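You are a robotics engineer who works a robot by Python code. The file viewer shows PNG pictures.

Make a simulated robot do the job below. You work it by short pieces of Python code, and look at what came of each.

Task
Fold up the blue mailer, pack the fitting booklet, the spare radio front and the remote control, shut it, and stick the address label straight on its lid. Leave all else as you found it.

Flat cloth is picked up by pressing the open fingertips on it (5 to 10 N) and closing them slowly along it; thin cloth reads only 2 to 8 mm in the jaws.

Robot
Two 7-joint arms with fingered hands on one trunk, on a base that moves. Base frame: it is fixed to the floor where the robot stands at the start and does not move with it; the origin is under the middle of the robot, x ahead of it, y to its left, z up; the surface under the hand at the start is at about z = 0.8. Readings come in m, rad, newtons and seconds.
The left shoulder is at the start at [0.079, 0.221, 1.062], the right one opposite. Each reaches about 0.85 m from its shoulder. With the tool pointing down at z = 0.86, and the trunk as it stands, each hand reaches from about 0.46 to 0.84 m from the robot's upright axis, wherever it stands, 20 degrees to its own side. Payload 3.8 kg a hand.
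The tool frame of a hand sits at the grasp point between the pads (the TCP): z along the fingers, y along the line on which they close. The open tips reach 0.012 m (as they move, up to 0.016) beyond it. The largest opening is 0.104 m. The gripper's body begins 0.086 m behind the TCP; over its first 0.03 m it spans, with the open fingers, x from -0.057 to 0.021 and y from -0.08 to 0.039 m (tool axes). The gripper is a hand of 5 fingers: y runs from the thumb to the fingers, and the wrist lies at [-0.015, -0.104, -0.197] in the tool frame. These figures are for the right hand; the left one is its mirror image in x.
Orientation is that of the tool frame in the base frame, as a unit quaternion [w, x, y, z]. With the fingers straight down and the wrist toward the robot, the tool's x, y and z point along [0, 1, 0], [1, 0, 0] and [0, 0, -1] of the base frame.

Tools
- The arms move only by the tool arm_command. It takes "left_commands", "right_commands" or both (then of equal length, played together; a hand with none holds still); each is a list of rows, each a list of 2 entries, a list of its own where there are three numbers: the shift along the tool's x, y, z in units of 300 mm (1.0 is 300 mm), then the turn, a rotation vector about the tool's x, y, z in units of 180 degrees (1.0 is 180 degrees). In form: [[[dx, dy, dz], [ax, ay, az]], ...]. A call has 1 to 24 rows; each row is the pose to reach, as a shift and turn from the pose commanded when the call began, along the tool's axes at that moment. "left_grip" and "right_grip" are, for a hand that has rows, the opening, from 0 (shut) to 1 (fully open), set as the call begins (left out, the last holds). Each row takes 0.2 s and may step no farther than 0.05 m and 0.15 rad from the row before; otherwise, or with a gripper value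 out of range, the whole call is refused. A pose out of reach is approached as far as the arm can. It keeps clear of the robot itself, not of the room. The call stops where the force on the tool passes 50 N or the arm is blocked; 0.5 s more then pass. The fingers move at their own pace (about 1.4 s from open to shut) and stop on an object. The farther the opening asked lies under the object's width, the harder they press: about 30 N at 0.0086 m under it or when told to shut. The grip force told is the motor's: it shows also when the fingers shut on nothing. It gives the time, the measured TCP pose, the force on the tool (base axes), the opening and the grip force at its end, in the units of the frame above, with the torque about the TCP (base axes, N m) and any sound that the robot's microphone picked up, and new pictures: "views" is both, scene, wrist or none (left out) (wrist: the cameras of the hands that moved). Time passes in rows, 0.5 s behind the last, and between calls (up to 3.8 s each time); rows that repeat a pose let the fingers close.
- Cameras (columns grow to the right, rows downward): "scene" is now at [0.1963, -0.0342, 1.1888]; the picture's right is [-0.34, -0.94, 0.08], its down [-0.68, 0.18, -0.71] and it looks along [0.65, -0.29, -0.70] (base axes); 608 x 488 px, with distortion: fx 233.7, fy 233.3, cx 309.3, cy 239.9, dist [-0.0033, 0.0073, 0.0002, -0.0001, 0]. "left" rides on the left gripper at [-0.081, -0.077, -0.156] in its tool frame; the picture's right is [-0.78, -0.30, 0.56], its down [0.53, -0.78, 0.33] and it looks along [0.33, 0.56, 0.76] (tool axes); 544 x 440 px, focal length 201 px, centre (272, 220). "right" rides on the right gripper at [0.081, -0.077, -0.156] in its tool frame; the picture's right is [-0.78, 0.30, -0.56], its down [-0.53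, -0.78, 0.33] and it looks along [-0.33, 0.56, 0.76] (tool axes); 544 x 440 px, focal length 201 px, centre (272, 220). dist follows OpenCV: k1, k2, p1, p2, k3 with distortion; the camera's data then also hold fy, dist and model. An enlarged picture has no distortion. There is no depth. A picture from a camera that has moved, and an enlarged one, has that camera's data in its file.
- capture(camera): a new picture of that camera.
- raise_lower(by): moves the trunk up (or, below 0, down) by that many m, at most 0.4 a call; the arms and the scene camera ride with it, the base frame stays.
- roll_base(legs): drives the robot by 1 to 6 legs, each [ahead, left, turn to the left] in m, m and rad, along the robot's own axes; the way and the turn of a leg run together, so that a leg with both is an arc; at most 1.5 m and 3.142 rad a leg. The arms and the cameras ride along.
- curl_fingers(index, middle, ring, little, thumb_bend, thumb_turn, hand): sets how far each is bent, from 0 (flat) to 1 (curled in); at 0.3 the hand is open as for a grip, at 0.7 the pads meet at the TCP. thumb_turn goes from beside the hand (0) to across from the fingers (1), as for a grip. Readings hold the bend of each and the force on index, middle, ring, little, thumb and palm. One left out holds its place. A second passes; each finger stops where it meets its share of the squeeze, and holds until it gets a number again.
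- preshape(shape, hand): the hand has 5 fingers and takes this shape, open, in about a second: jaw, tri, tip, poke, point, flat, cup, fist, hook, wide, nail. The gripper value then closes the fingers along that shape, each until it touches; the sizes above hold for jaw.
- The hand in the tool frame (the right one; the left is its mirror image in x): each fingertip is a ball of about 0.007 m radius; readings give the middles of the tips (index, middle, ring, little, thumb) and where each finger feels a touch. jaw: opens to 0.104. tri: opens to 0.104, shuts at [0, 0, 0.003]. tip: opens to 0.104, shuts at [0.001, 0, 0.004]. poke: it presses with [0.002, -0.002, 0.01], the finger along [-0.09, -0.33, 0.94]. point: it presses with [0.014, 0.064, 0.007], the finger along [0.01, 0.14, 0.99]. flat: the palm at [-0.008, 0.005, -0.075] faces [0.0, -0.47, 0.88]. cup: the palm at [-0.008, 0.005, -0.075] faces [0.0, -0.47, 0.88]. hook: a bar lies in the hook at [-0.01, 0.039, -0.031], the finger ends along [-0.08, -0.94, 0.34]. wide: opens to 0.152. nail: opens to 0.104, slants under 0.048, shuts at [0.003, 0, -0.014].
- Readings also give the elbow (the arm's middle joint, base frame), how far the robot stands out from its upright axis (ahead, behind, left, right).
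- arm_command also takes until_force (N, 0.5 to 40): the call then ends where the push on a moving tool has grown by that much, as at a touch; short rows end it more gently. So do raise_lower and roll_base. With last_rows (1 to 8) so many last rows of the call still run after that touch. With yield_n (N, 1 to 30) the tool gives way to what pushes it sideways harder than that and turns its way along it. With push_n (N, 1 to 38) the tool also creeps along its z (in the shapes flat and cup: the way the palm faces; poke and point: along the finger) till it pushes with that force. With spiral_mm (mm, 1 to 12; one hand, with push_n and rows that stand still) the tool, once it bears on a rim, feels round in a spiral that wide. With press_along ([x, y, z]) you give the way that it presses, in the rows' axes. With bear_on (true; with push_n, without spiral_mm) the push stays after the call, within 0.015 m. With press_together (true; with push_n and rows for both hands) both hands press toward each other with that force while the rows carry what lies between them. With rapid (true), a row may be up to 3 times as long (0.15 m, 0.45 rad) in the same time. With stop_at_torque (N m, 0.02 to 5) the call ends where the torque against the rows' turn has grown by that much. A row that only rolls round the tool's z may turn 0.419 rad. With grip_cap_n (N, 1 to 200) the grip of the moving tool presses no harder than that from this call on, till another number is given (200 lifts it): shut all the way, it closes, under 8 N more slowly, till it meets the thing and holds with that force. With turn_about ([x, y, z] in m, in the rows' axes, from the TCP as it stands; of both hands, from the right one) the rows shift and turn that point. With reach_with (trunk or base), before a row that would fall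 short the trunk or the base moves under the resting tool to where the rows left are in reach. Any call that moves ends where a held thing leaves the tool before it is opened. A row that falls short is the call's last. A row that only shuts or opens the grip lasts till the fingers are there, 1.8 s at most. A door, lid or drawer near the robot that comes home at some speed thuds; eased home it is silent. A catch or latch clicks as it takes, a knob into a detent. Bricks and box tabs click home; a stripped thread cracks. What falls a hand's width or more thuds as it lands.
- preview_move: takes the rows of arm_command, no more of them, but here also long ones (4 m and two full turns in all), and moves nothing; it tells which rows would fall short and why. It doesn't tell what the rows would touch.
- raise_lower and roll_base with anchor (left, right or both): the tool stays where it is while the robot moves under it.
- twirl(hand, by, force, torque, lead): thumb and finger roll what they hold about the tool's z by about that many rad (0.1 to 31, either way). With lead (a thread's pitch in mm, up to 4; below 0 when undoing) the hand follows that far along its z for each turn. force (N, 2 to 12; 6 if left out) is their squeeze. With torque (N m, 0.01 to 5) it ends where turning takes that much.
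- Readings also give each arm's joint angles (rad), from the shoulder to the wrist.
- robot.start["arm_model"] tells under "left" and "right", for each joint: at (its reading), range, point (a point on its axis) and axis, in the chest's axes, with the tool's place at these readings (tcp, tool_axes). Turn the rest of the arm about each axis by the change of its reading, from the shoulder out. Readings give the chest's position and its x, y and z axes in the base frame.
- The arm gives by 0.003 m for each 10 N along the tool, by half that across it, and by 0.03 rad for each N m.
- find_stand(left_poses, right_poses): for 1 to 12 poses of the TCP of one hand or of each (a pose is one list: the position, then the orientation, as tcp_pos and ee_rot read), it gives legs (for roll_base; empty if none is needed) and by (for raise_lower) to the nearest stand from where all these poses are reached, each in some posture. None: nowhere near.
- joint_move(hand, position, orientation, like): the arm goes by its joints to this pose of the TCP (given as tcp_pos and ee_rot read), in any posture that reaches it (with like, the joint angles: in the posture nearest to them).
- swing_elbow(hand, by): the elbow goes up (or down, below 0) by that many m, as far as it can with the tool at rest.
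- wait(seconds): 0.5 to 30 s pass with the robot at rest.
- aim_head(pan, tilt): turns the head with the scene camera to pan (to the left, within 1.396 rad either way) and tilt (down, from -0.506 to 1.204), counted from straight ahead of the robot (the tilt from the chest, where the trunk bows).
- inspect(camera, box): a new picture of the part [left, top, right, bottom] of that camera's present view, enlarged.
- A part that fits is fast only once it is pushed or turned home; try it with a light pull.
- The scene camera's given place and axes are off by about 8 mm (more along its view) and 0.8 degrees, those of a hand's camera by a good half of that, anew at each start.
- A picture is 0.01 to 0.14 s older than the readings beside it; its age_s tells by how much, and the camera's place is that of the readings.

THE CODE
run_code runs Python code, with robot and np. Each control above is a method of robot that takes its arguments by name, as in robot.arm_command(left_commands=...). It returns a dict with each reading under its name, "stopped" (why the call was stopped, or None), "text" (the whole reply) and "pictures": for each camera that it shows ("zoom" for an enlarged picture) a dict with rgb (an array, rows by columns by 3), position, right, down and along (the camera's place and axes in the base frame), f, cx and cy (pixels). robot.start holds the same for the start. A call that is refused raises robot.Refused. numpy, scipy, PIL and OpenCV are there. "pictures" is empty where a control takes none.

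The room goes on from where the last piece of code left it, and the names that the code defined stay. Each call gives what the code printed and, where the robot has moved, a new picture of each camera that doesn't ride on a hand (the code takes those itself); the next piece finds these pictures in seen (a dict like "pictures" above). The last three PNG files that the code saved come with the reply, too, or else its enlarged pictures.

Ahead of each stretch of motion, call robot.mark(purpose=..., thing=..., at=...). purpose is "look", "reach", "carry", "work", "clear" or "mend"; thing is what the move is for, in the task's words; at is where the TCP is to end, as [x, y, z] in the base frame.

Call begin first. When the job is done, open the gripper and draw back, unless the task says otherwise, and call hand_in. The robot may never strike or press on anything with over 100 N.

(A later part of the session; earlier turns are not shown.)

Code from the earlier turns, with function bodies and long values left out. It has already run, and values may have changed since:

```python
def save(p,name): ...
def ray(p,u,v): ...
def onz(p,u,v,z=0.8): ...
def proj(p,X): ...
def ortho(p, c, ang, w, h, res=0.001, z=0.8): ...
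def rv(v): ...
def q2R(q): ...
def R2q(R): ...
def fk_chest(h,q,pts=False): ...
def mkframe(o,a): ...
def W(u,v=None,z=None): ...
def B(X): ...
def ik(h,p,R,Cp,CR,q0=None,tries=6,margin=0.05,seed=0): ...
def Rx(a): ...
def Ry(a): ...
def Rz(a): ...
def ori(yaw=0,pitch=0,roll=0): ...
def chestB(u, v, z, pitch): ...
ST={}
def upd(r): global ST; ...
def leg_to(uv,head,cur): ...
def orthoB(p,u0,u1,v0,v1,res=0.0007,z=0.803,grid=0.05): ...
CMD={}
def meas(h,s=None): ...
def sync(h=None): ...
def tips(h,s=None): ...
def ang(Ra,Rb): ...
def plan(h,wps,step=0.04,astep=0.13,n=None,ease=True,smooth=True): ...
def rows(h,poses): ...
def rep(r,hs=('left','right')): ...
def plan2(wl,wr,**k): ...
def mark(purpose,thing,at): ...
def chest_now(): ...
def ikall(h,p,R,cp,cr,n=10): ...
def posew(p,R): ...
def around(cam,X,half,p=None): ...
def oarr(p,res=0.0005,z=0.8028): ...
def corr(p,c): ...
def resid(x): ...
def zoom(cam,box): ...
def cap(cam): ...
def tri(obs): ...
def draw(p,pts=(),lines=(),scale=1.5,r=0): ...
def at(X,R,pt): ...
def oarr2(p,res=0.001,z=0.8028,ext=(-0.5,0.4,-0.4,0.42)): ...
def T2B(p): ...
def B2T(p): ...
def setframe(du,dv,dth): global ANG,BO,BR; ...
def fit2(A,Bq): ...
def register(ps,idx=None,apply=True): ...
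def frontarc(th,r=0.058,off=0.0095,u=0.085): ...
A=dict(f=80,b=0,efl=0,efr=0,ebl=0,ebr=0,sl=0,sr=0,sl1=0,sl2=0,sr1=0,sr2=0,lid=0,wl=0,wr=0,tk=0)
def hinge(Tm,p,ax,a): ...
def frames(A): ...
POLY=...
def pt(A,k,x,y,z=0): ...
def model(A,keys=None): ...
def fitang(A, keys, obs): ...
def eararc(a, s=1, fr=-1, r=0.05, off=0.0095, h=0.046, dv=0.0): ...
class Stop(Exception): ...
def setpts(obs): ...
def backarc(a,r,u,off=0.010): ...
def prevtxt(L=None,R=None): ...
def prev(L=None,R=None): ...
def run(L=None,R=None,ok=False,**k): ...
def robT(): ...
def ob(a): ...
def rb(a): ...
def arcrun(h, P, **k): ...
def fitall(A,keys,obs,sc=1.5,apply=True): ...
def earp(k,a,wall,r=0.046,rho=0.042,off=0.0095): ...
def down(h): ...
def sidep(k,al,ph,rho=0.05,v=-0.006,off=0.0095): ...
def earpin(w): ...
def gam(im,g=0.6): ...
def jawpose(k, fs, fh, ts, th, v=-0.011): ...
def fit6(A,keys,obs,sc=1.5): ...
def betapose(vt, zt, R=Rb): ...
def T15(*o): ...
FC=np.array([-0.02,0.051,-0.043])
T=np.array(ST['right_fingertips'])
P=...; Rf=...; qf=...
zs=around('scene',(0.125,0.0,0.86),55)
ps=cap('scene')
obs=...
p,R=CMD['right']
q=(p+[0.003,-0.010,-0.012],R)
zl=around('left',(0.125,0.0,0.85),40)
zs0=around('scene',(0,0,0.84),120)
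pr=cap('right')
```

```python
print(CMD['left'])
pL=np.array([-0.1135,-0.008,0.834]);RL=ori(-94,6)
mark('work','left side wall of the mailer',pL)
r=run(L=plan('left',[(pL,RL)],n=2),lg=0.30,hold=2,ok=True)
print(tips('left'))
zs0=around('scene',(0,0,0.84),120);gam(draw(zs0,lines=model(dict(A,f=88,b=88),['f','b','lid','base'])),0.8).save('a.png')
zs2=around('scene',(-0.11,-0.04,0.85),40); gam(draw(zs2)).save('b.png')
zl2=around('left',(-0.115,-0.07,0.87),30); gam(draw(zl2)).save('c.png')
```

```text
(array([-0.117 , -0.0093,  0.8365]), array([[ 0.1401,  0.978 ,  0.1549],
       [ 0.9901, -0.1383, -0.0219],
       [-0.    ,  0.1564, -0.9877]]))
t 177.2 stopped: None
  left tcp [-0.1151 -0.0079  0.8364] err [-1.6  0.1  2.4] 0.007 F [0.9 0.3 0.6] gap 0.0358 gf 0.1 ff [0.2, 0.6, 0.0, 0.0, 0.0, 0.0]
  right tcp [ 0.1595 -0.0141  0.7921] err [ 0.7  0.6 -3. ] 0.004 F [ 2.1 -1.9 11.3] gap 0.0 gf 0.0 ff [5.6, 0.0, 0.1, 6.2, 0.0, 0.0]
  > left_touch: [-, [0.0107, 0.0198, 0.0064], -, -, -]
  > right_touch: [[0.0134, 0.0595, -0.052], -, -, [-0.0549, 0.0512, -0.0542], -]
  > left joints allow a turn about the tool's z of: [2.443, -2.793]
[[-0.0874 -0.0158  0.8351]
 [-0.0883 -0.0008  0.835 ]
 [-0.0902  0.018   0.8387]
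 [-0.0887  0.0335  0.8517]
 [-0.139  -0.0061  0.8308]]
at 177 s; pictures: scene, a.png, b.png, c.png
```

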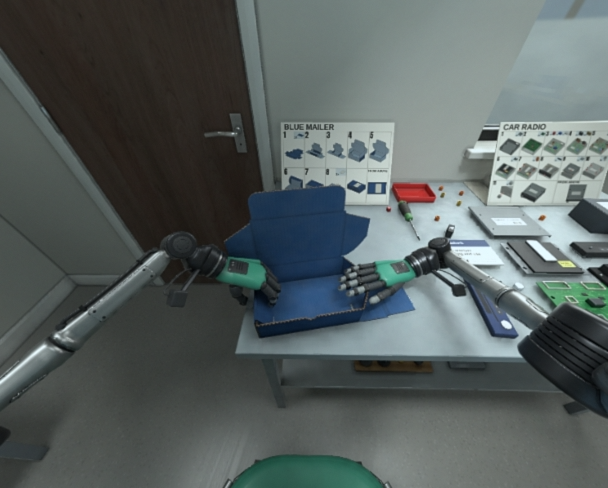

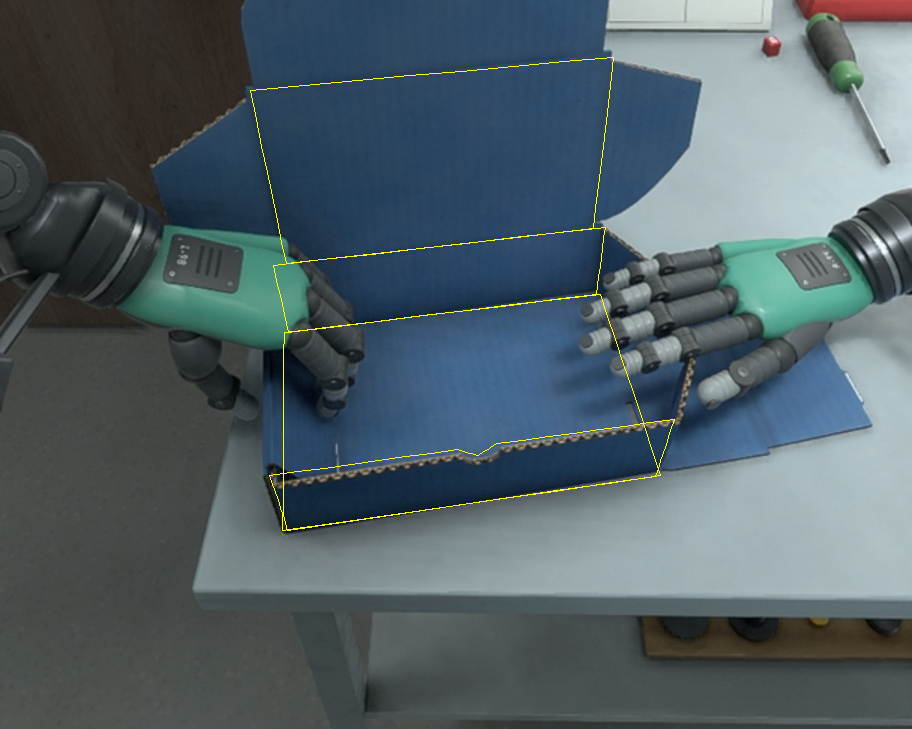

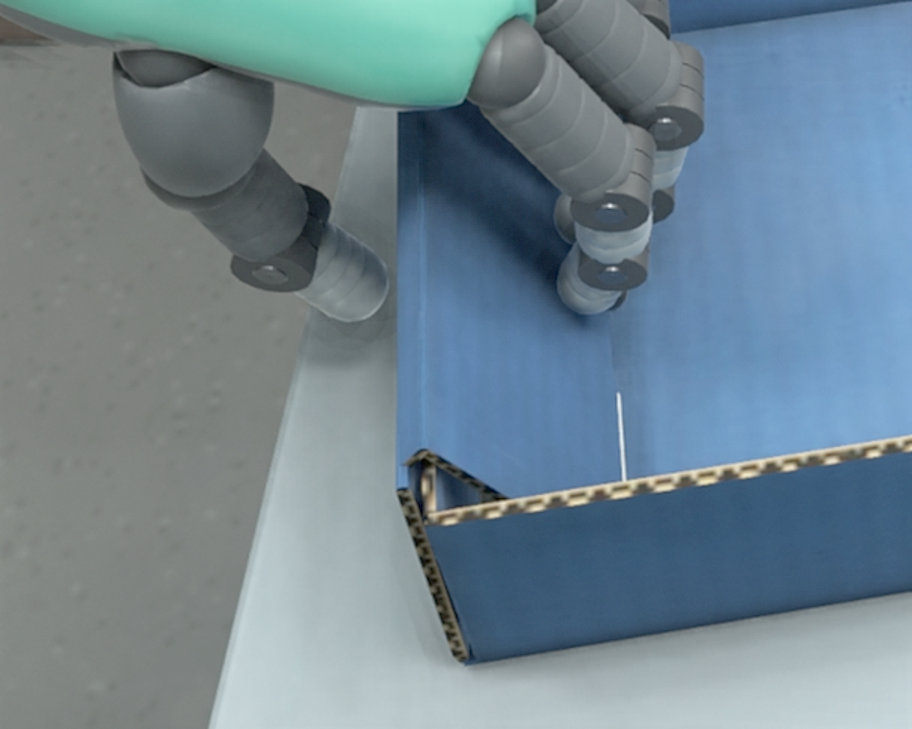

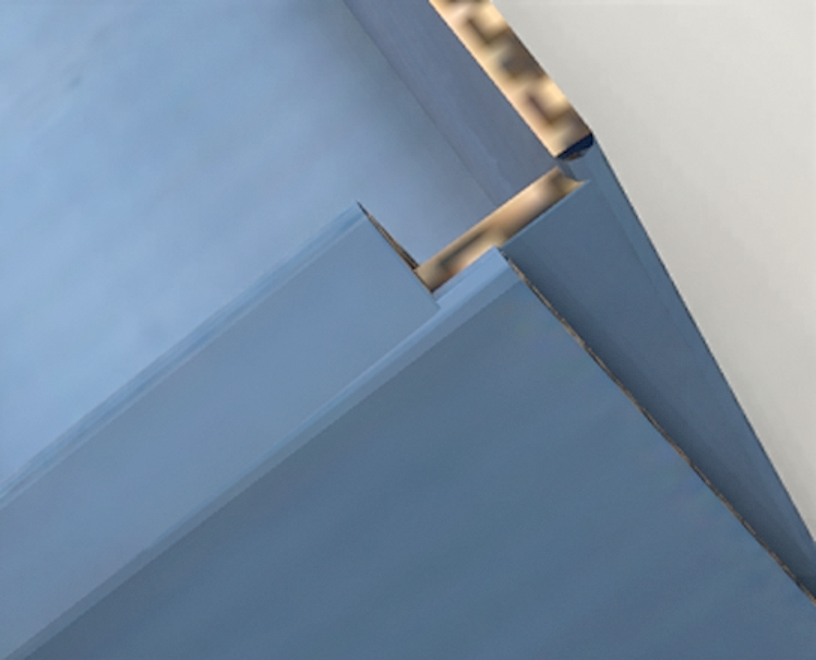

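```python
zs=around('scene',(0.125,0.0,0.86),55);gam(draw(zs),0.8).save('b.png')
zl=around('left',(0.125,0.0,0.85),45); gam(draw(zl),0.8).save('a.png')
p,R=meas('right');print(p+R@[0.0134,0.0595,-0.052],p+R@[-0.0549,0.0512,-0.0542])
zl3=zoom('left',[170,100,380,330]);gam(draw(zl3),0.8).save('c.png')
```

```text
[ 0.1412 -0.0319  0.8681] [0.139  0.0369 0.8666]
at 177 s; pictures: b.png, a.png, c.png
```

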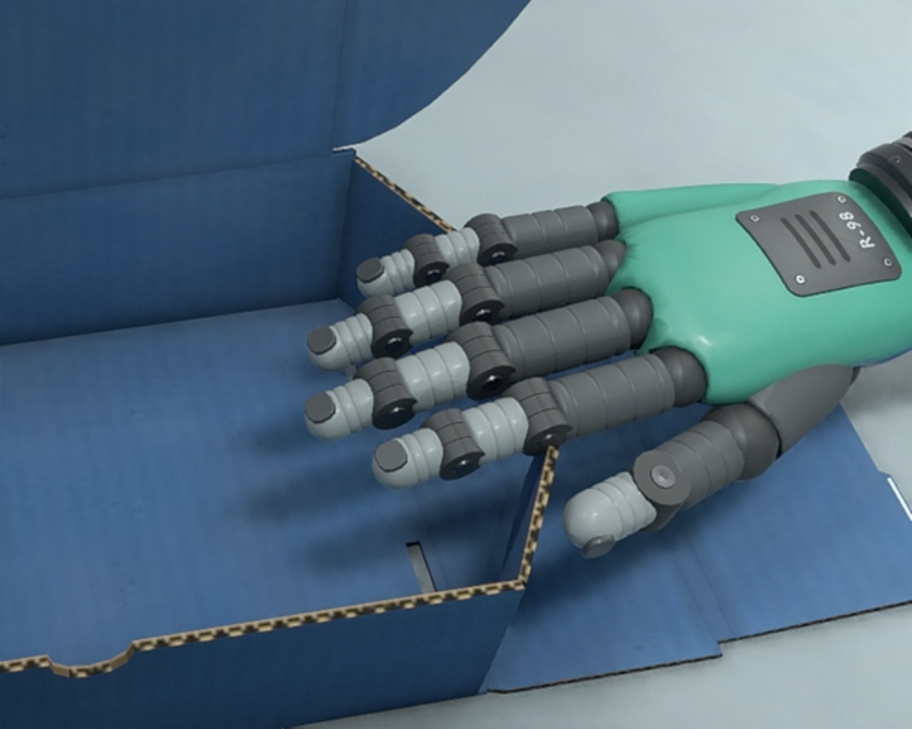

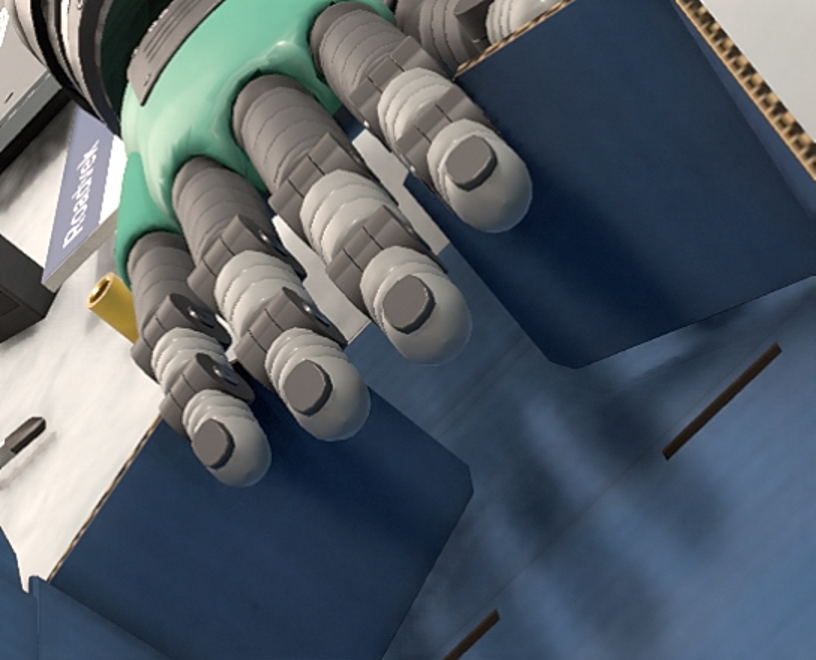

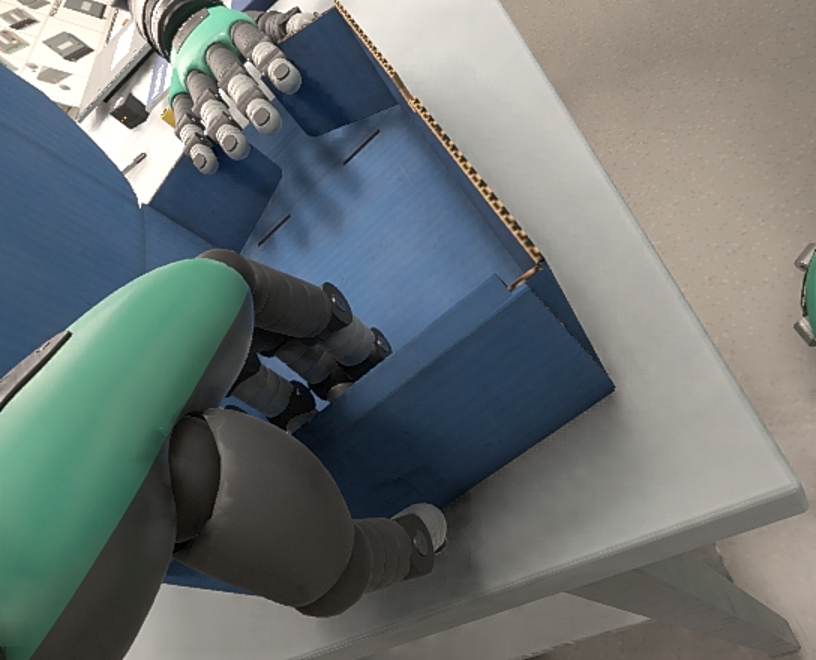

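```python
obs=[(zs,523,583,'f',115,-144.5),(zs,92,670,'f',0,-134),(zs,720,655,'sr',189,-75),(zs,355,158,'ebr',115,142),(zs,340,300,'base',114,73),
(zl3,541,260,'f',-115,-144.5),(zl3,412,103,'f',0,-134),(zl3,613,388,'base',-118,-75),(zl,52,580,'ebr',115,142),(zl,456,72,'efr',165,-139),(zs0,286,531,'base',-118,-75),(zs0,700,79,'wr',168.5,259),(zs0,871,426,'sr2',265,-68)]
fitall(A,['f','b','efr'],obs)
print(tips('left'),meas('left')[0])
```

```text
[1.2 1.6 1. ] {'f': 83.5, 'b': 87.0, 'efr': 56.2} res mm [ 0.3  0.6 -0.1 -0.2 -0.2  0.   0.3 -1.1 -1.   0.1 -0.4  0.8  1.7  1.8  0.2 -0.3 -1.   1.1 -1.9 -0.4  0.7  1.   0.2  1.1  1.1  0.4]
box in table frame [-0.1352 -0.0582] 10.203576862219213
[[-0.0889 -0.0159  0.8351]
 [-0.0896 -0.0009  0.835 ]
 [-0.0911  0.0179  0.8387]
 [-0.0893  0.0334  0.8517]
 [-0.1403 -0.0054  0.8308]] [-0.1165 -0.0075  0.8364]
at 177 s; pictures: none, as the robot has not moved
```

```python
sync('right');p,R=CMD['right'];c=np.array([0.139,0.001,0.867])
def mv(t): 
    M=Rx(1.8*t);return (c+M@(p-c)+t*np.array([0.0055,0.0015,0]),M@R)
mark('work','front and back walls of the mailer',mv(1)[0])
r=run(R=[mv(t) for t in (0.33,0.67,1,1)],push_n=13,bear_on=True,press_along=down('right'))
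zs0=around('scene',(0,0,0.84),120);gam(draw(zs0,lines=model(dict(A,f=88,b=88),['f','b','lid','base'])),0.8).save('a.png')
zs2=around('scene',(-0.11,-0.04,0.85),40); gam(draw(zs2)).save('b.png')
zl2=around('left',(-0.115,-0.07,0.87),30); gam(draw(zl2)).save('c.png')
```

```text
t 178.5 stopped: None
  left tcp [-0.1163 -0.0075  0.8362] err [-1.4  0.2  2.2] 0.007 F [ 1.2 -0.2  0.9] gap 0.0309 gf 0.1 ff [1.3, 0.0, 0.1, 0.1, 0.1, 0.0]
  right tcp [ 0.1624 -0.014   0.7895] err [-1.1  0.5 -2. ] 0.01 F [ 2.5 -1.1  9.6] gap 0.0 gf 0.0 ff [4.0, 0.1, 0.0, 5.1, 0.0, 0.1]
  > left_touch: [[-0.0059, 0.0184, 0.0054], -, -, -, -]
  > right_touch: [[0.0162, 0.0531, -0.053], -, -, [-0.0554, 0.0511, -0.0556], -]
  > right joints allow a turn about the tool's z of: [1.396, -0.175]
at 179 s; pictures: scene, a.png, b.png, c.png
```

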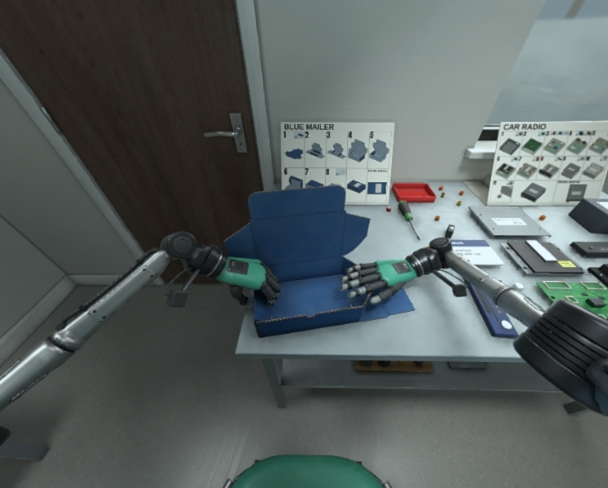

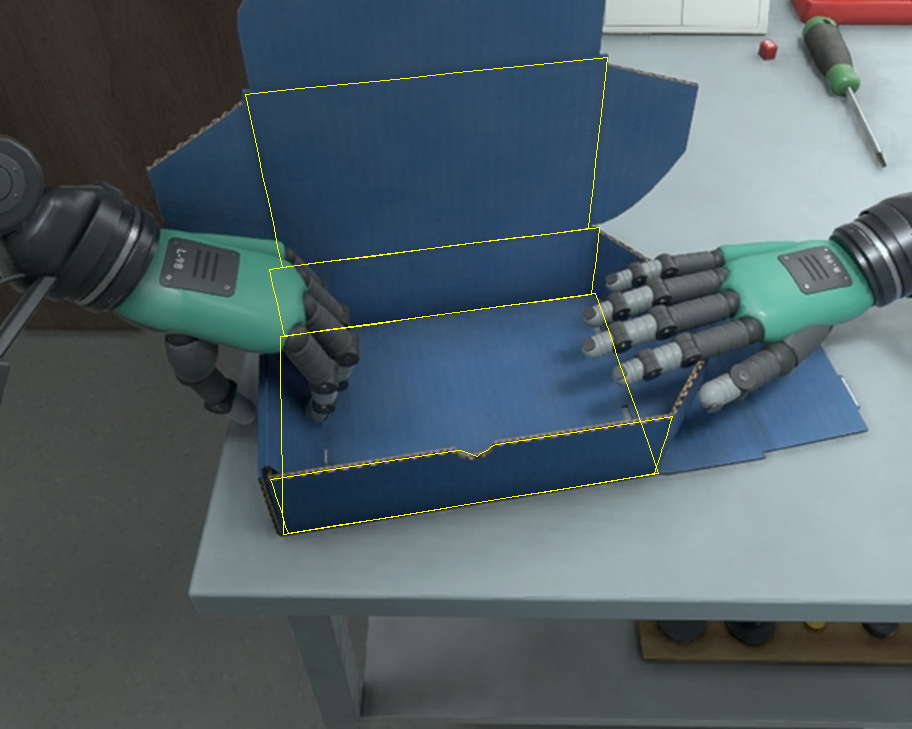

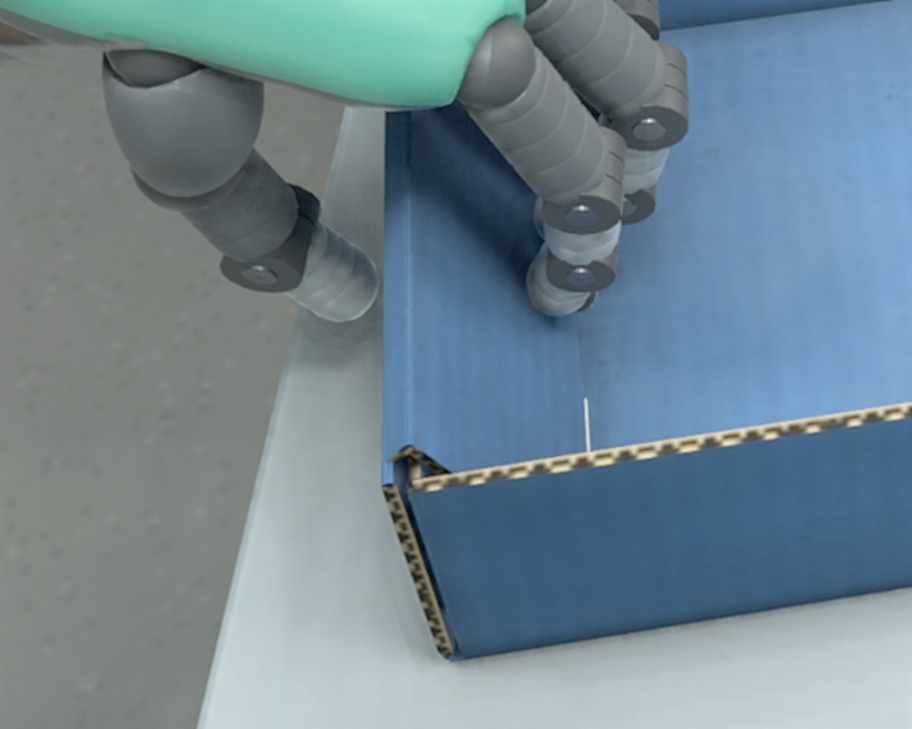

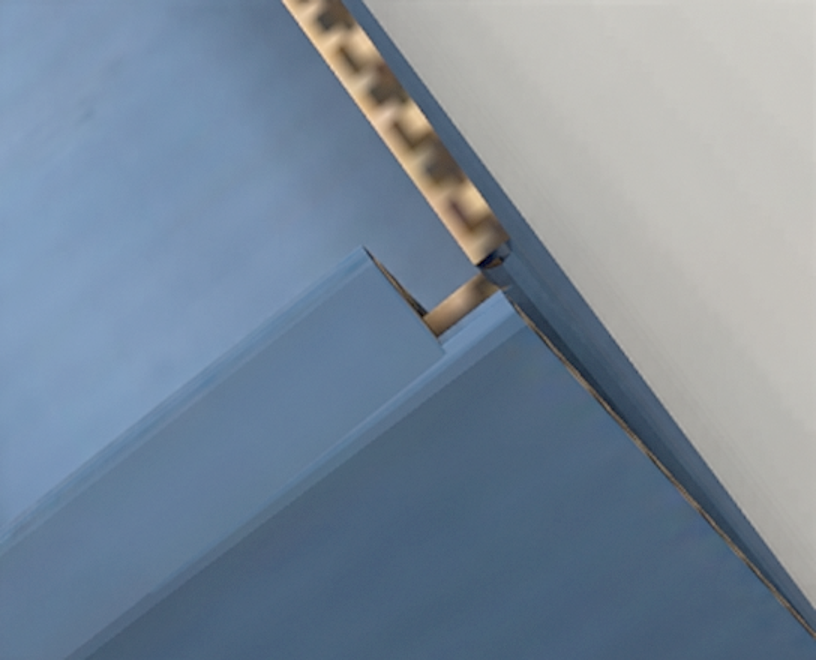

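```python
pL,RL=CMD['left'];print(pL)
mark('work','left side wall of the mailer',pL)
r=run(L=[(pL,RL)]*4,lg=0.0,ok=True,grip_cap_n=30)
print(r['text'][:1500]);print(tips('left'))
zs2=around('scene',(-0.11,-0.04,0.85),40); gam(draw(zs2)).save('b.png')
zl2=around('left',(-0.115,-0.07,0.87),30); gam(draw(zl2)).save('c.png')
```

```text
[-0.1148 -0.0077  0.834 ]
t 181.0 stopped: None
  left tcp [-0.1195 -0.0078  0.8349] err [-4.6 -0.1  0.9] 0.005 F [-7.8 -0.7  1.4] gap 0.0141 gf 30.1 ff [11.6, 3.4, 2.0, 0.1, 24.6, 0.0]
  right tcp [ 0.1623 -0.0158  0.7871] err [-0.  -1.7 -2.4] 0.009 F [ 4.5 -0.7 11.3] gap 0.0959 gf 0.0 ff [5.2, 0.1, 0.1, 6.5, 0.1, 0.0]
  > left_touch: [[-0.0074, 0.0099, 0.0013], [0.0106, 0.008, 0.001], [0.0265, 0.0064, -0.0013], -, [-0.0009, 0.0002, 0.0007]]
  > right_touch: [[0.0148, 0.0501, -0.0588], -, -, [-0.0548, 0.0494, -0.0578], -]
  > left joints allow a turn about the tool's z of: [2.443, -2.793]
t: 181.0
left_tcp_pos: [0.6873, 0.5632, 0.8349]
left_ee_rot: [0.052, 0.991, -0.125, -0.004]
left_ft_force: [0.6, 7.8, 1.4]
left_mean force: [0.08, 2.89, 0.68]
left_torque: [0.0, -0.02, -0.02]
left_finger_gap: 0.0141
left_gripper_force: 30.1
left_shape: jaw
left_bend: [0.66, 0.67, 0.67, 0.67, 0.68, 1.0]
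left_finger forces: [11.6, 3.4, 2.0, 0.1, 24.6, 0.0]
left_fingertips: [[-0.0072, 0.0138, 0.0027], [0.0106, 0.0133, 0.0024], [0.0273, 0.0123, 0.0006], [0.0433, 0.0145, -0.0127], [0.0, -0.0054, 0.0002]]
left_touch: [[-0.0074, 0.0099, 0.0013], [0.0106, 0.008, 0.001], [0.0265, 0.0064, -0.0013], -, [-0.0009, 0.0002, 0.0007]]
left_joint angles: [0.518, 0.695, -0.559, 1.735, 1.415, -1.283, -0.984]
left_elbow: [0.5121, 0.9166, 0.9888]
right_tcp_pos: [0.6339, 0.2864, 0.7871]
right_ee_rot: [0.026, 0.005, 0.958, 0.286]
right_ft_force: [-1.4, -4.3, 11.3]
right_mean force: [-2.07, -2.67, 11.89]
right_still pressing with: 13
right_torque: [0.37, -0.33, -0.04]
right_finger_gap: 0.0959
right_gripper_force: 0.0
right_shape: flat
right_bend: [0.01, 0.0, 0.0, 0.04, 0.71, 0.0]
right_finger forces: [5.2, 0.1, 0.1, 6.5, 0.1, 0.0]
right_fingertips: [[0.0109, 0.0945, -0.0242], [-0.0099, 0.1061, -0.0187], [-0.0319, 0.0973, -0.0237], [-0.0552, 0.0732, -0.0351], [0.0402, 0.0558, -0.0473]]
right_touch: [[0.0148, 0.0501, -0.0588], -, -, [-0.0548, 0.0494, -0.0578], -]
right_joint angles: [0.986, 0.443, -1.009, 0.546, 2.206, -1.672, -2.087]
right_elbow: [0.3666, 0.2054, 1.0357]
left joints allow a turn about
[[-0.1061 -0.0162  0.8336]
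 [-0.1051  0.0016  0.834 ]
 [-0.1048  0.0183  0.8357]
 [-0.1026  0.0341  0.8493]
 [-0.1248 -0.0073  0.8341]]
at 181 s; pictures: scene, b.png, c.png
```

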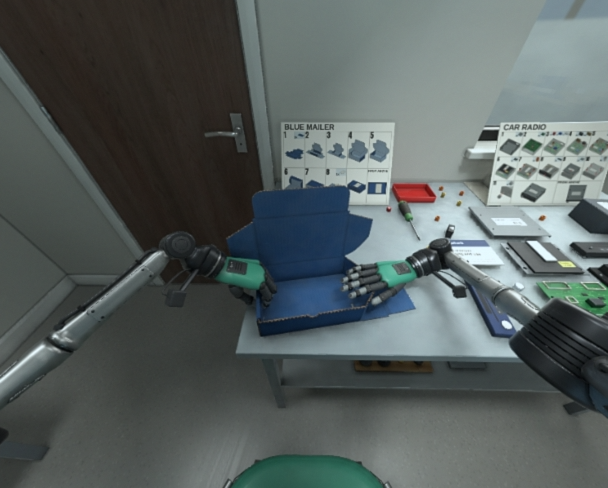

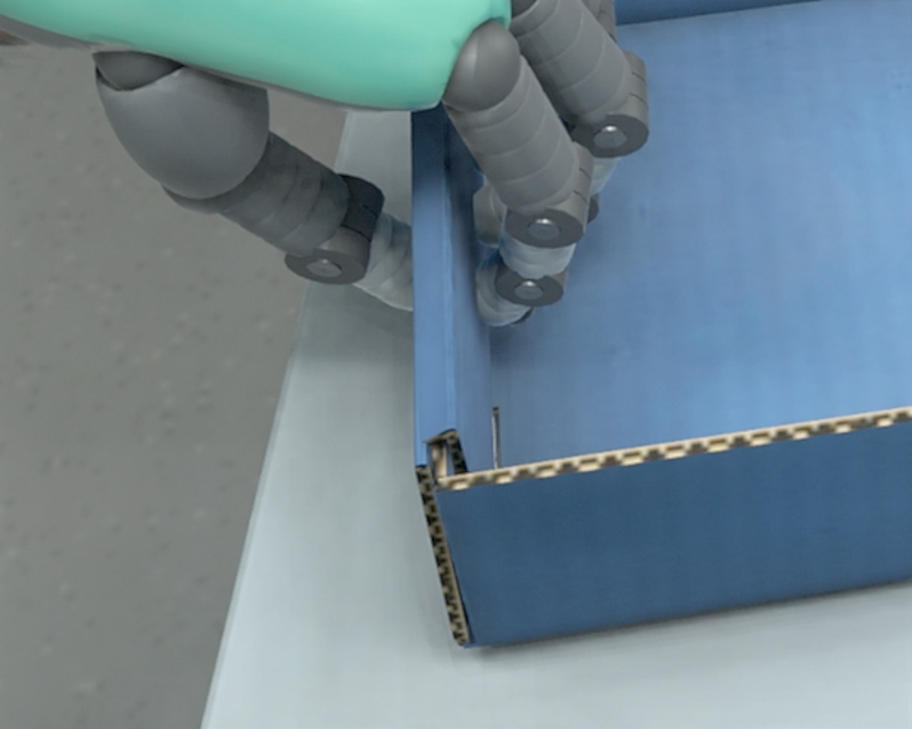

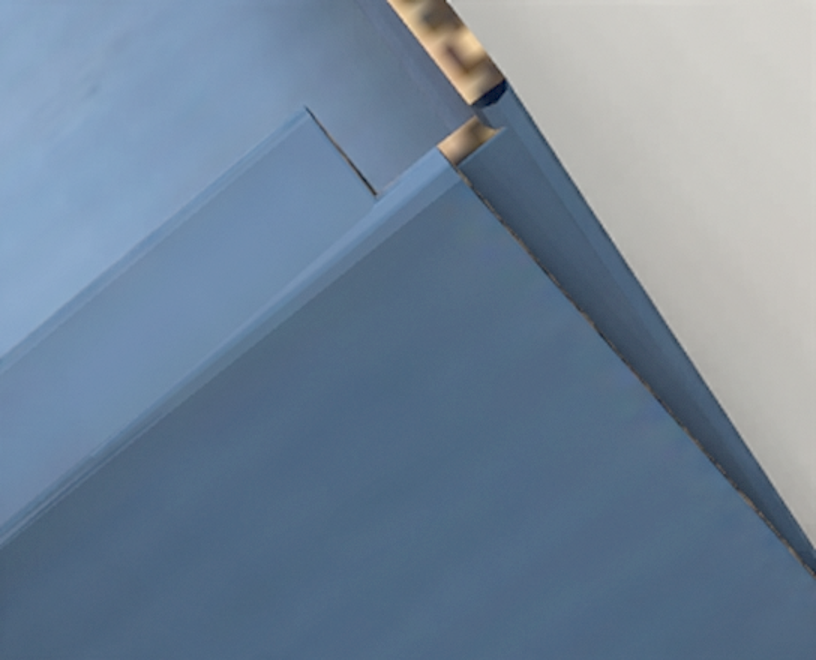

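```python
q=(np.array([-0.1165,-0.0077,0.829]),ori(-93,-12))
mark('work','left side wall of the mailer',q[0])
r=run(L=plan('left',[q],n=4,ease=False),hold=1,ok=True)
print([l for l in r['text'].split('\n') if 'sound' in l or 'click' in l]);print(tips('left'))
zs2=around('scene',(-0.11,-0.04,0.85),40); gam(draw(zs2)).save('b.png')
zl2=around('left',(-0.115,-0.07,0.86),40); gam(draw(zl2)).save('c.png')
```

```text
t 182.5 stopped: None
  left tcp [-0.1174 -0.0079  0.8311] err [-0.9 -0.2  2.1] 0.009 F [-3.5 -1.7  2.1] gap 0.0134 gf 30.3 ff [14.1, 3.9, 1.9, 0.0, 23.2, 0.0]
  right tcp [ 0.1623 -0.0154  0.7867] err [-0.1 -1.3 -2.8] 0.026 F [ 1.9 -2.8 12.6] gap 0.0001 gf 0.0 ff [0.7, 0.1, 0.0, 13.0, 1.0, 0.1]
  > left_touch: [[-0.0069, 0.0089, 0.0029], [0.0116, 0.0075, 0.0016], [0.0275, 0.0056, 0.0001], -, [-0.0012, -0.001, 0.0003]]
  > right_touch: [[0.0179, 0.0389, -0.0638], -, -, [-0.054, 0.0481, -0.0574], [0.0353, 0.0586, -0.0446]]
  > left joints allow a turn about the tool's z of: [2.618, -2.618]
[]
[[-0.1054 -0.015   0.8263]
 [-0.1042  0.0021  0.8278]
 [-0.105   0.0177  0.8295]
 [-0.0982  0.0344  0.8406]
 [-0.1231 -0.0085  0.8316]]
at 183 s; pictures: scene, b.png, c.png
```

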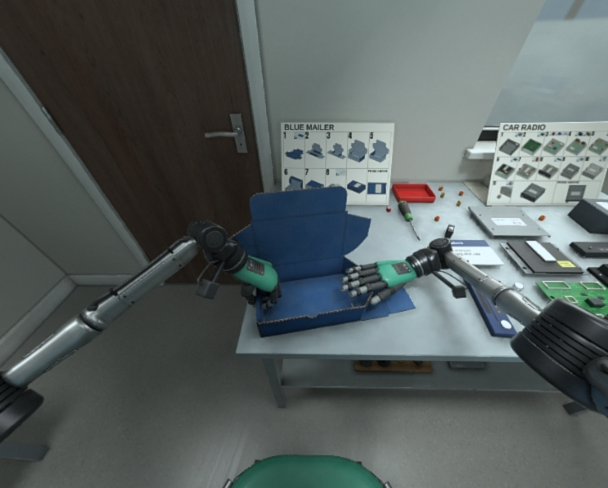

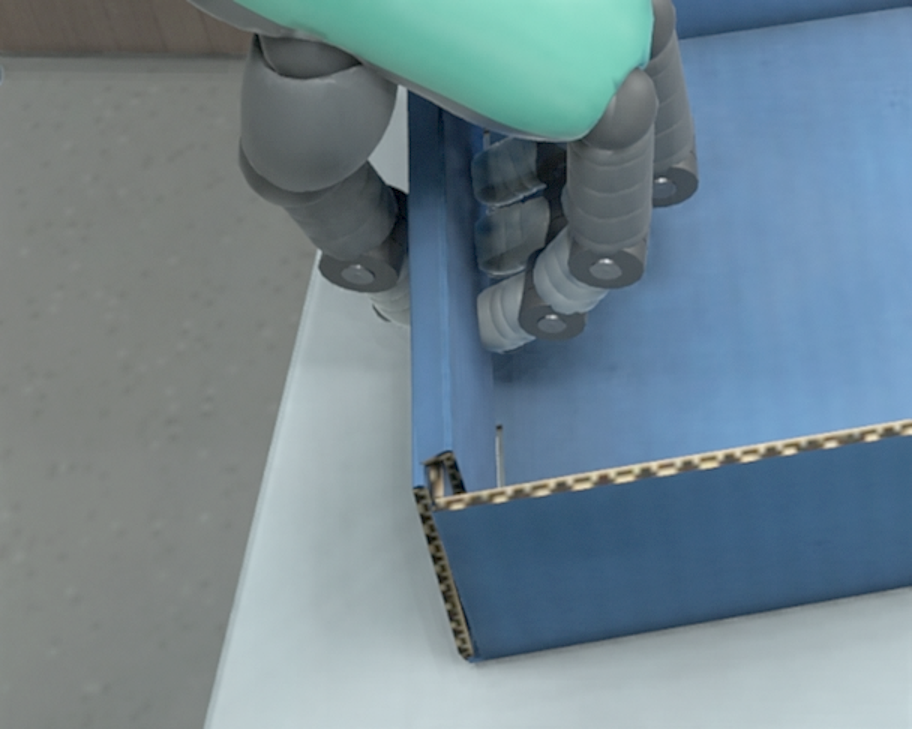

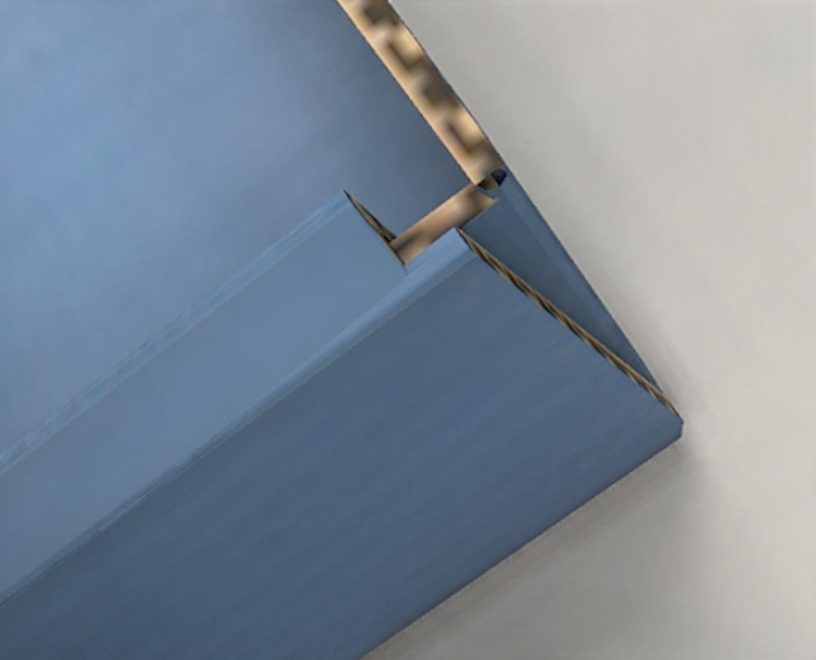

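```python
print(r['text'][1300:])
z1=around('scene',(-0.112,-0.045,0.83),22); gam(draw(z1),0.55).save('a.png')
z2=around('scene',(-0.112,0.05,0.83),25); gam(draw(z2),0.55).save('b.png')
z3=around('right',(-0.112,-0.04,0.84),40); gam(draw(z3),0.55).save('c.png')
```

```text
]]
right_joint angles: [0.984, 0.447, -1.007, 0.553, 2.204, -1.665, -2.096]
right_elbow: [0.3649, 0.2019, 1.0342]
left joints allow a turn about the tool's z of: [2.618, -2.618]
trunk travel left (down, up): [-0.268, 0.188]
robot x, y, heading: [0.2287, 0.5972, -0.346]
stands out: [0.612, 0.327, 0.459, 0.392]
chest position: [0.2233, 0.5987, 1.197]
chest axes: [[0.9384, -0.3331, -0.0918], [0.3345, 0.9424, -0.0003], [0.0866, -0.0304, 0.9958]]
head pan, tilt: [-0.002, 0.649]
at 183 s; pictures: a.png, b.png, c.png
```

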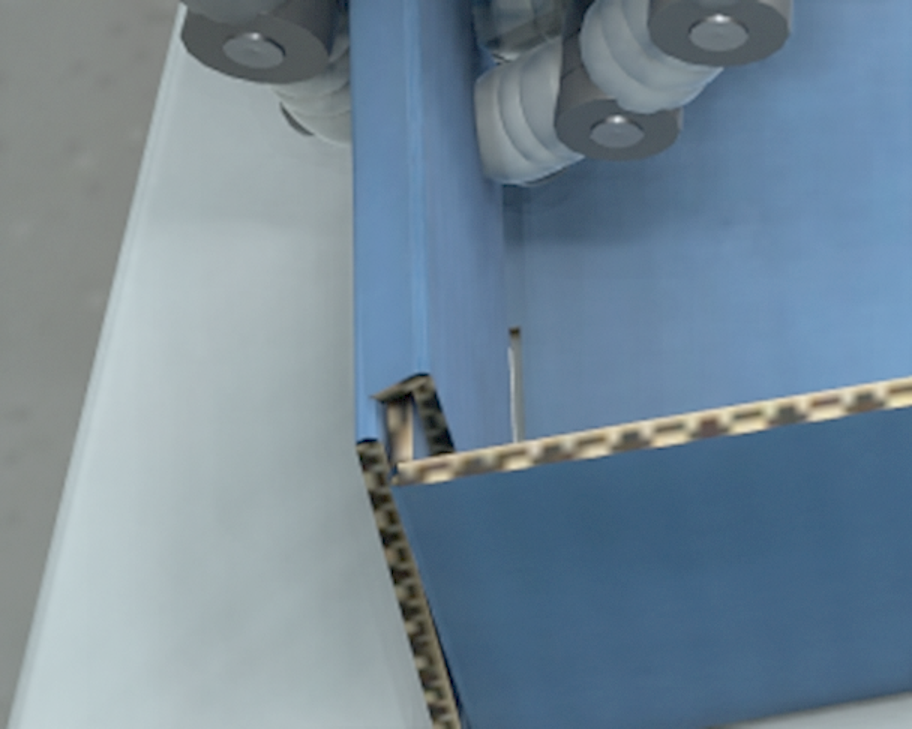

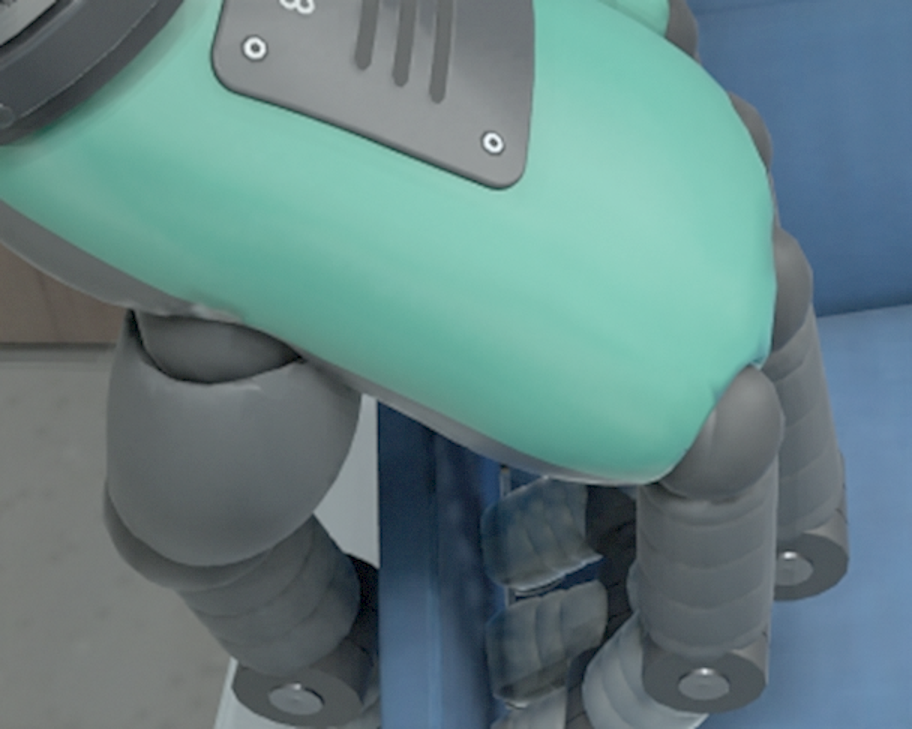

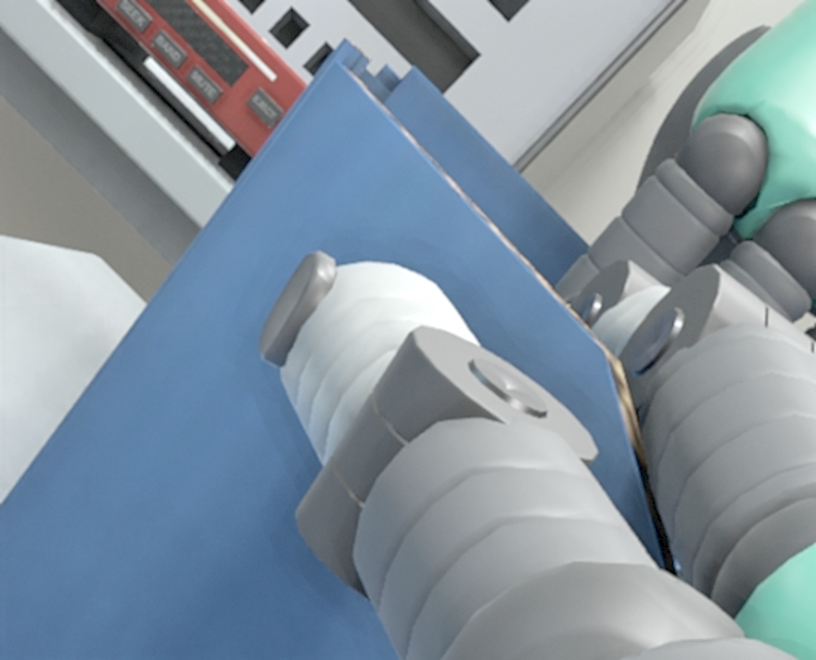

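```python
q=CMD['left'];mark('work','left side wall of the mailer',q[0]+[0,0,-0.003])
r=run(L=[q]*5,push_n=20,press_along=down('left'),ok=True)
print(tips('left'))
z1=around('scene',(-0.112,-0.045,0.83),22); gam(draw(z1),0.55).save('a.png')
```

```text
t 184.6 stopped: None
  left tcp [-0.117  -0.0067  0.8295] err [-0.5  1.   0.5] 0.011 F [-5.9 -2.7 20.1] gap 0.0146 gf 29.7 ff [15.8, 4.4, 1.0, 0.0, 26.6, 0.0]
  right tcp [ 0.1621 -0.0164  0.7866] err [-0.2 -2.4 -2.9] 0.017 F [ 1.3 -2.5 12.3] gap 0.0001 gf 0.1 ff [1.3, 0.1, 0.0, 10.8, 0.7, 0.0]
  > left_touch: [[-0.0072, 0.0076, 0.0017], [0.0097, 0.0073, 0.0007], [0.0269, 0.0048, -0.0002], -, [-0.0014, -0.0021, 0.0003]]
  > right_touch: [[0.0169, 0.0385, -0.0636], -, -, [-0.0539, 0.0481, -0.0576], [0.0347, 0.0589, -0.0449]]
  > left joints allow a turn about the tool's z of: [2.618, -2.618]
[[-0.1057 -0.014   0.825 ]
 [-0.1053  0.0038  0.8271]
 [-0.1045  0.021   0.8281]
 [-0.098   0.0356  0.8393]
 [-0.1227 -0.0073  0.83  ]]
at 185 s; pictures: scene, a.png
```

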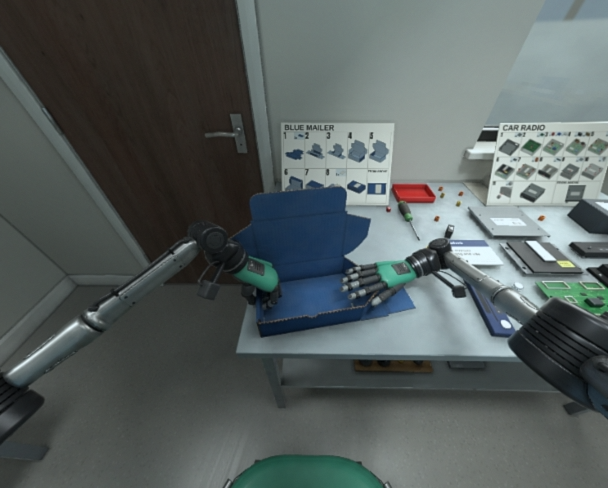

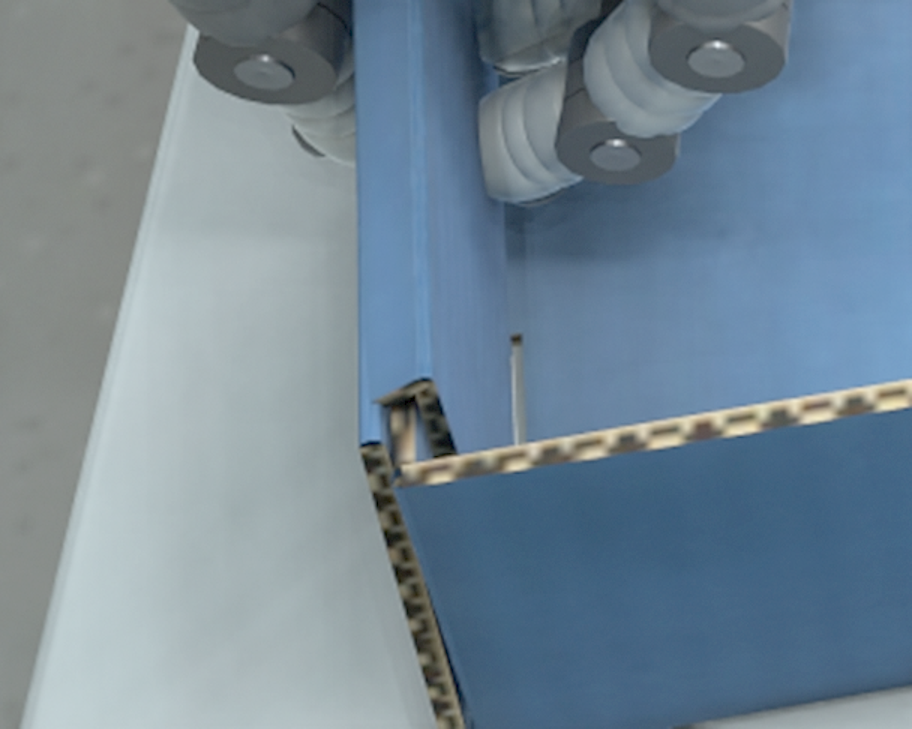

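```python
q=CMD['left']
r=run(L=[q]*4,lg=0.0,grip_cap_n=8,push_n=7,press_along=down('left'),ok=True)
print(tips('left'))
z1=around('scene',(-0.112,-0.045,0.83),22); gam(draw(z1),0.55).save('a.png')
z2=around('scene',(0.112,-0.035,0.80),22); gam(draw(z2),0.55).save('b.png')
```

```text
t 186.0 stopped: None
  left tcp [-0.118  -0.0068  0.8283] err [-1.  -0.1 -1.2] 0.006 F [-3.1 -0.3  5.4] gap 0.0146 gf 8.5 ff [2.4, 0.0, 0.1, 0.1, 5.4, 0.0]
  right tcp [ 0.1619 -0.0138  0.7854] err [-0.4  0.2 -4.1] 0.024 F [ 1.7 -3.2 11.7] gap 0.0001 gf 0.0 ff [0.1, 0.1, 0.0, 11.6, 0.1, 0.0]
  > left_touch: [[-0.0061, 0.0084, 0.0035], -, -, -, [0.0, -0.0019, -0.0004]]
  > right_touch: [-, -, -, [-0.0538, 0.0486, -0.0575], -]
  > left joints allow a turn about the tool's z of: [2.618, -2.618]
[[-0.105  -0.0136  0.8222]
 [-0.1039  0.0031  0.8221]
 [-0.1042  0.0207  0.827 ]
 [-0.0988  0.0356  0.8372]
 [-0.1257 -0.0071  0.828 ]]
at 186 s; pictures: scene, a.png, b.png
```

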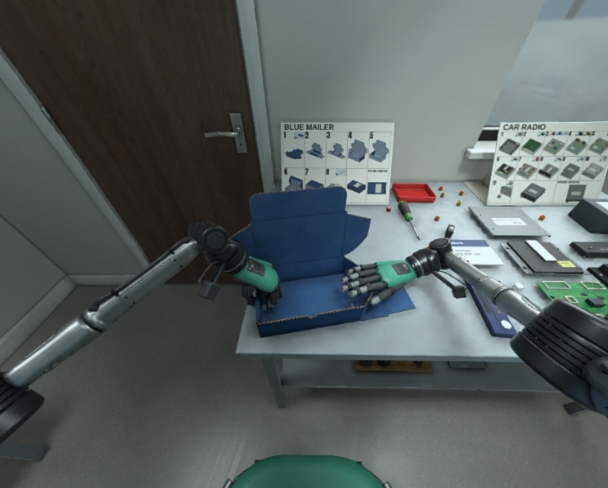

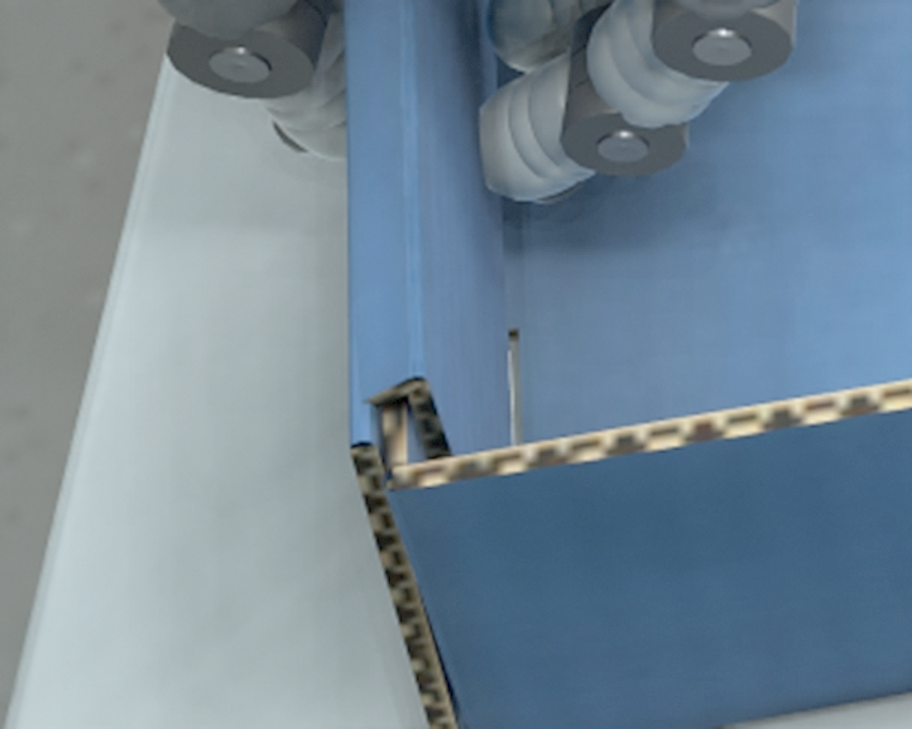

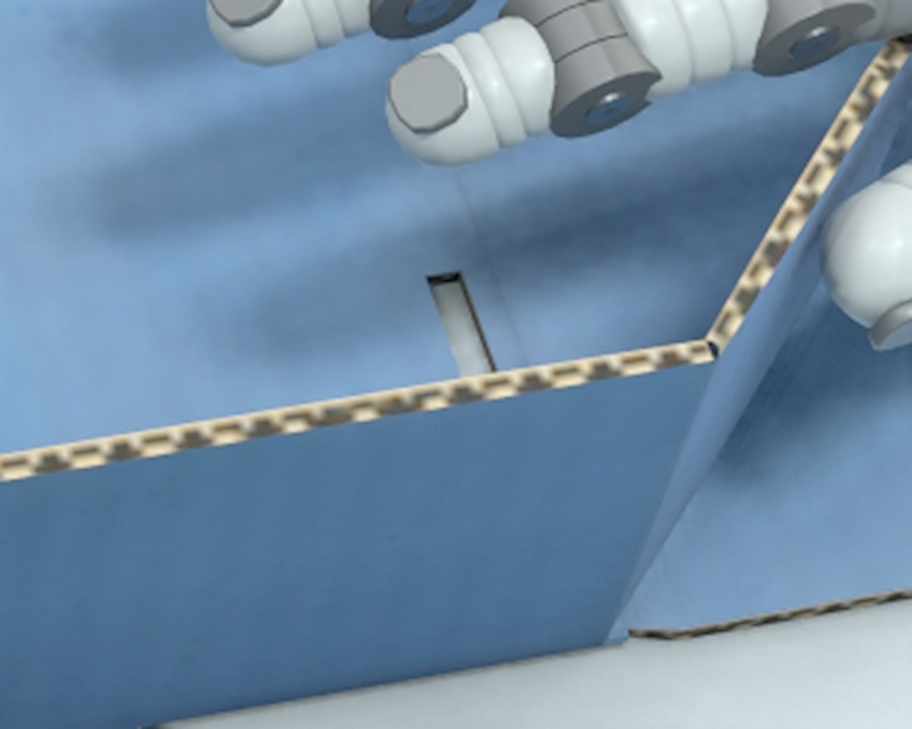

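```python
q=CMD['left']; q=(np.array([-0.1135,-0.0068,0.834]),q[1])
mark('look','tabs of the left side wall',q[0])
r=run(L=[q]*3,lg=0.24,ok=True)
sync('left');print(tips('left'))
z1=around('scene',(-0.112,-0.045,0.83),22); gam(draw(z1),0.55).save('a.png')
```

```text
t 187.1 stopped: None
  left tcp [-0.1123 -0.0073  0.8315] err [ 1.2 -0.5 -2.5] 0.003 F [-0.7 -0.8  0.4] gap 0.0248 gf 0.0 ff [0.2, 0.5, 0.0, 0.0, 0.7, 0.0]
  right tcp [ 0.1638 -0.0147  0.7849] err [ 1.4 -0.7 -4.6] 0.018 F [ 2.3 -3.  11.7] gap 0.0958 gf 0.0 ff [2.3, 0.0, 0.0, 9.7, 0.2, 0.0]
  > left_touch: [-, [0.0097, 0.0117, 0.0045], -, -, [-0.0004, -0.0071, 0.0005]]
  > right_touch: [[0.0158, 0.0453, -0.062], -, -, [-0.0541, 0.0479, -0.0582], -]
  > left joints allow a turn about the tool's z of: [2.618, -2.618]
[[-0.0939 -0.0147  0.8249]
 [-0.0952  0.0027  0.8246]
 [-0.0939  0.019   0.8289]
 [-0.0894  0.0347  0.8395]
 [-0.1269 -0.0079  0.8331]]
at 187 s; pictures: scene, a.png
```

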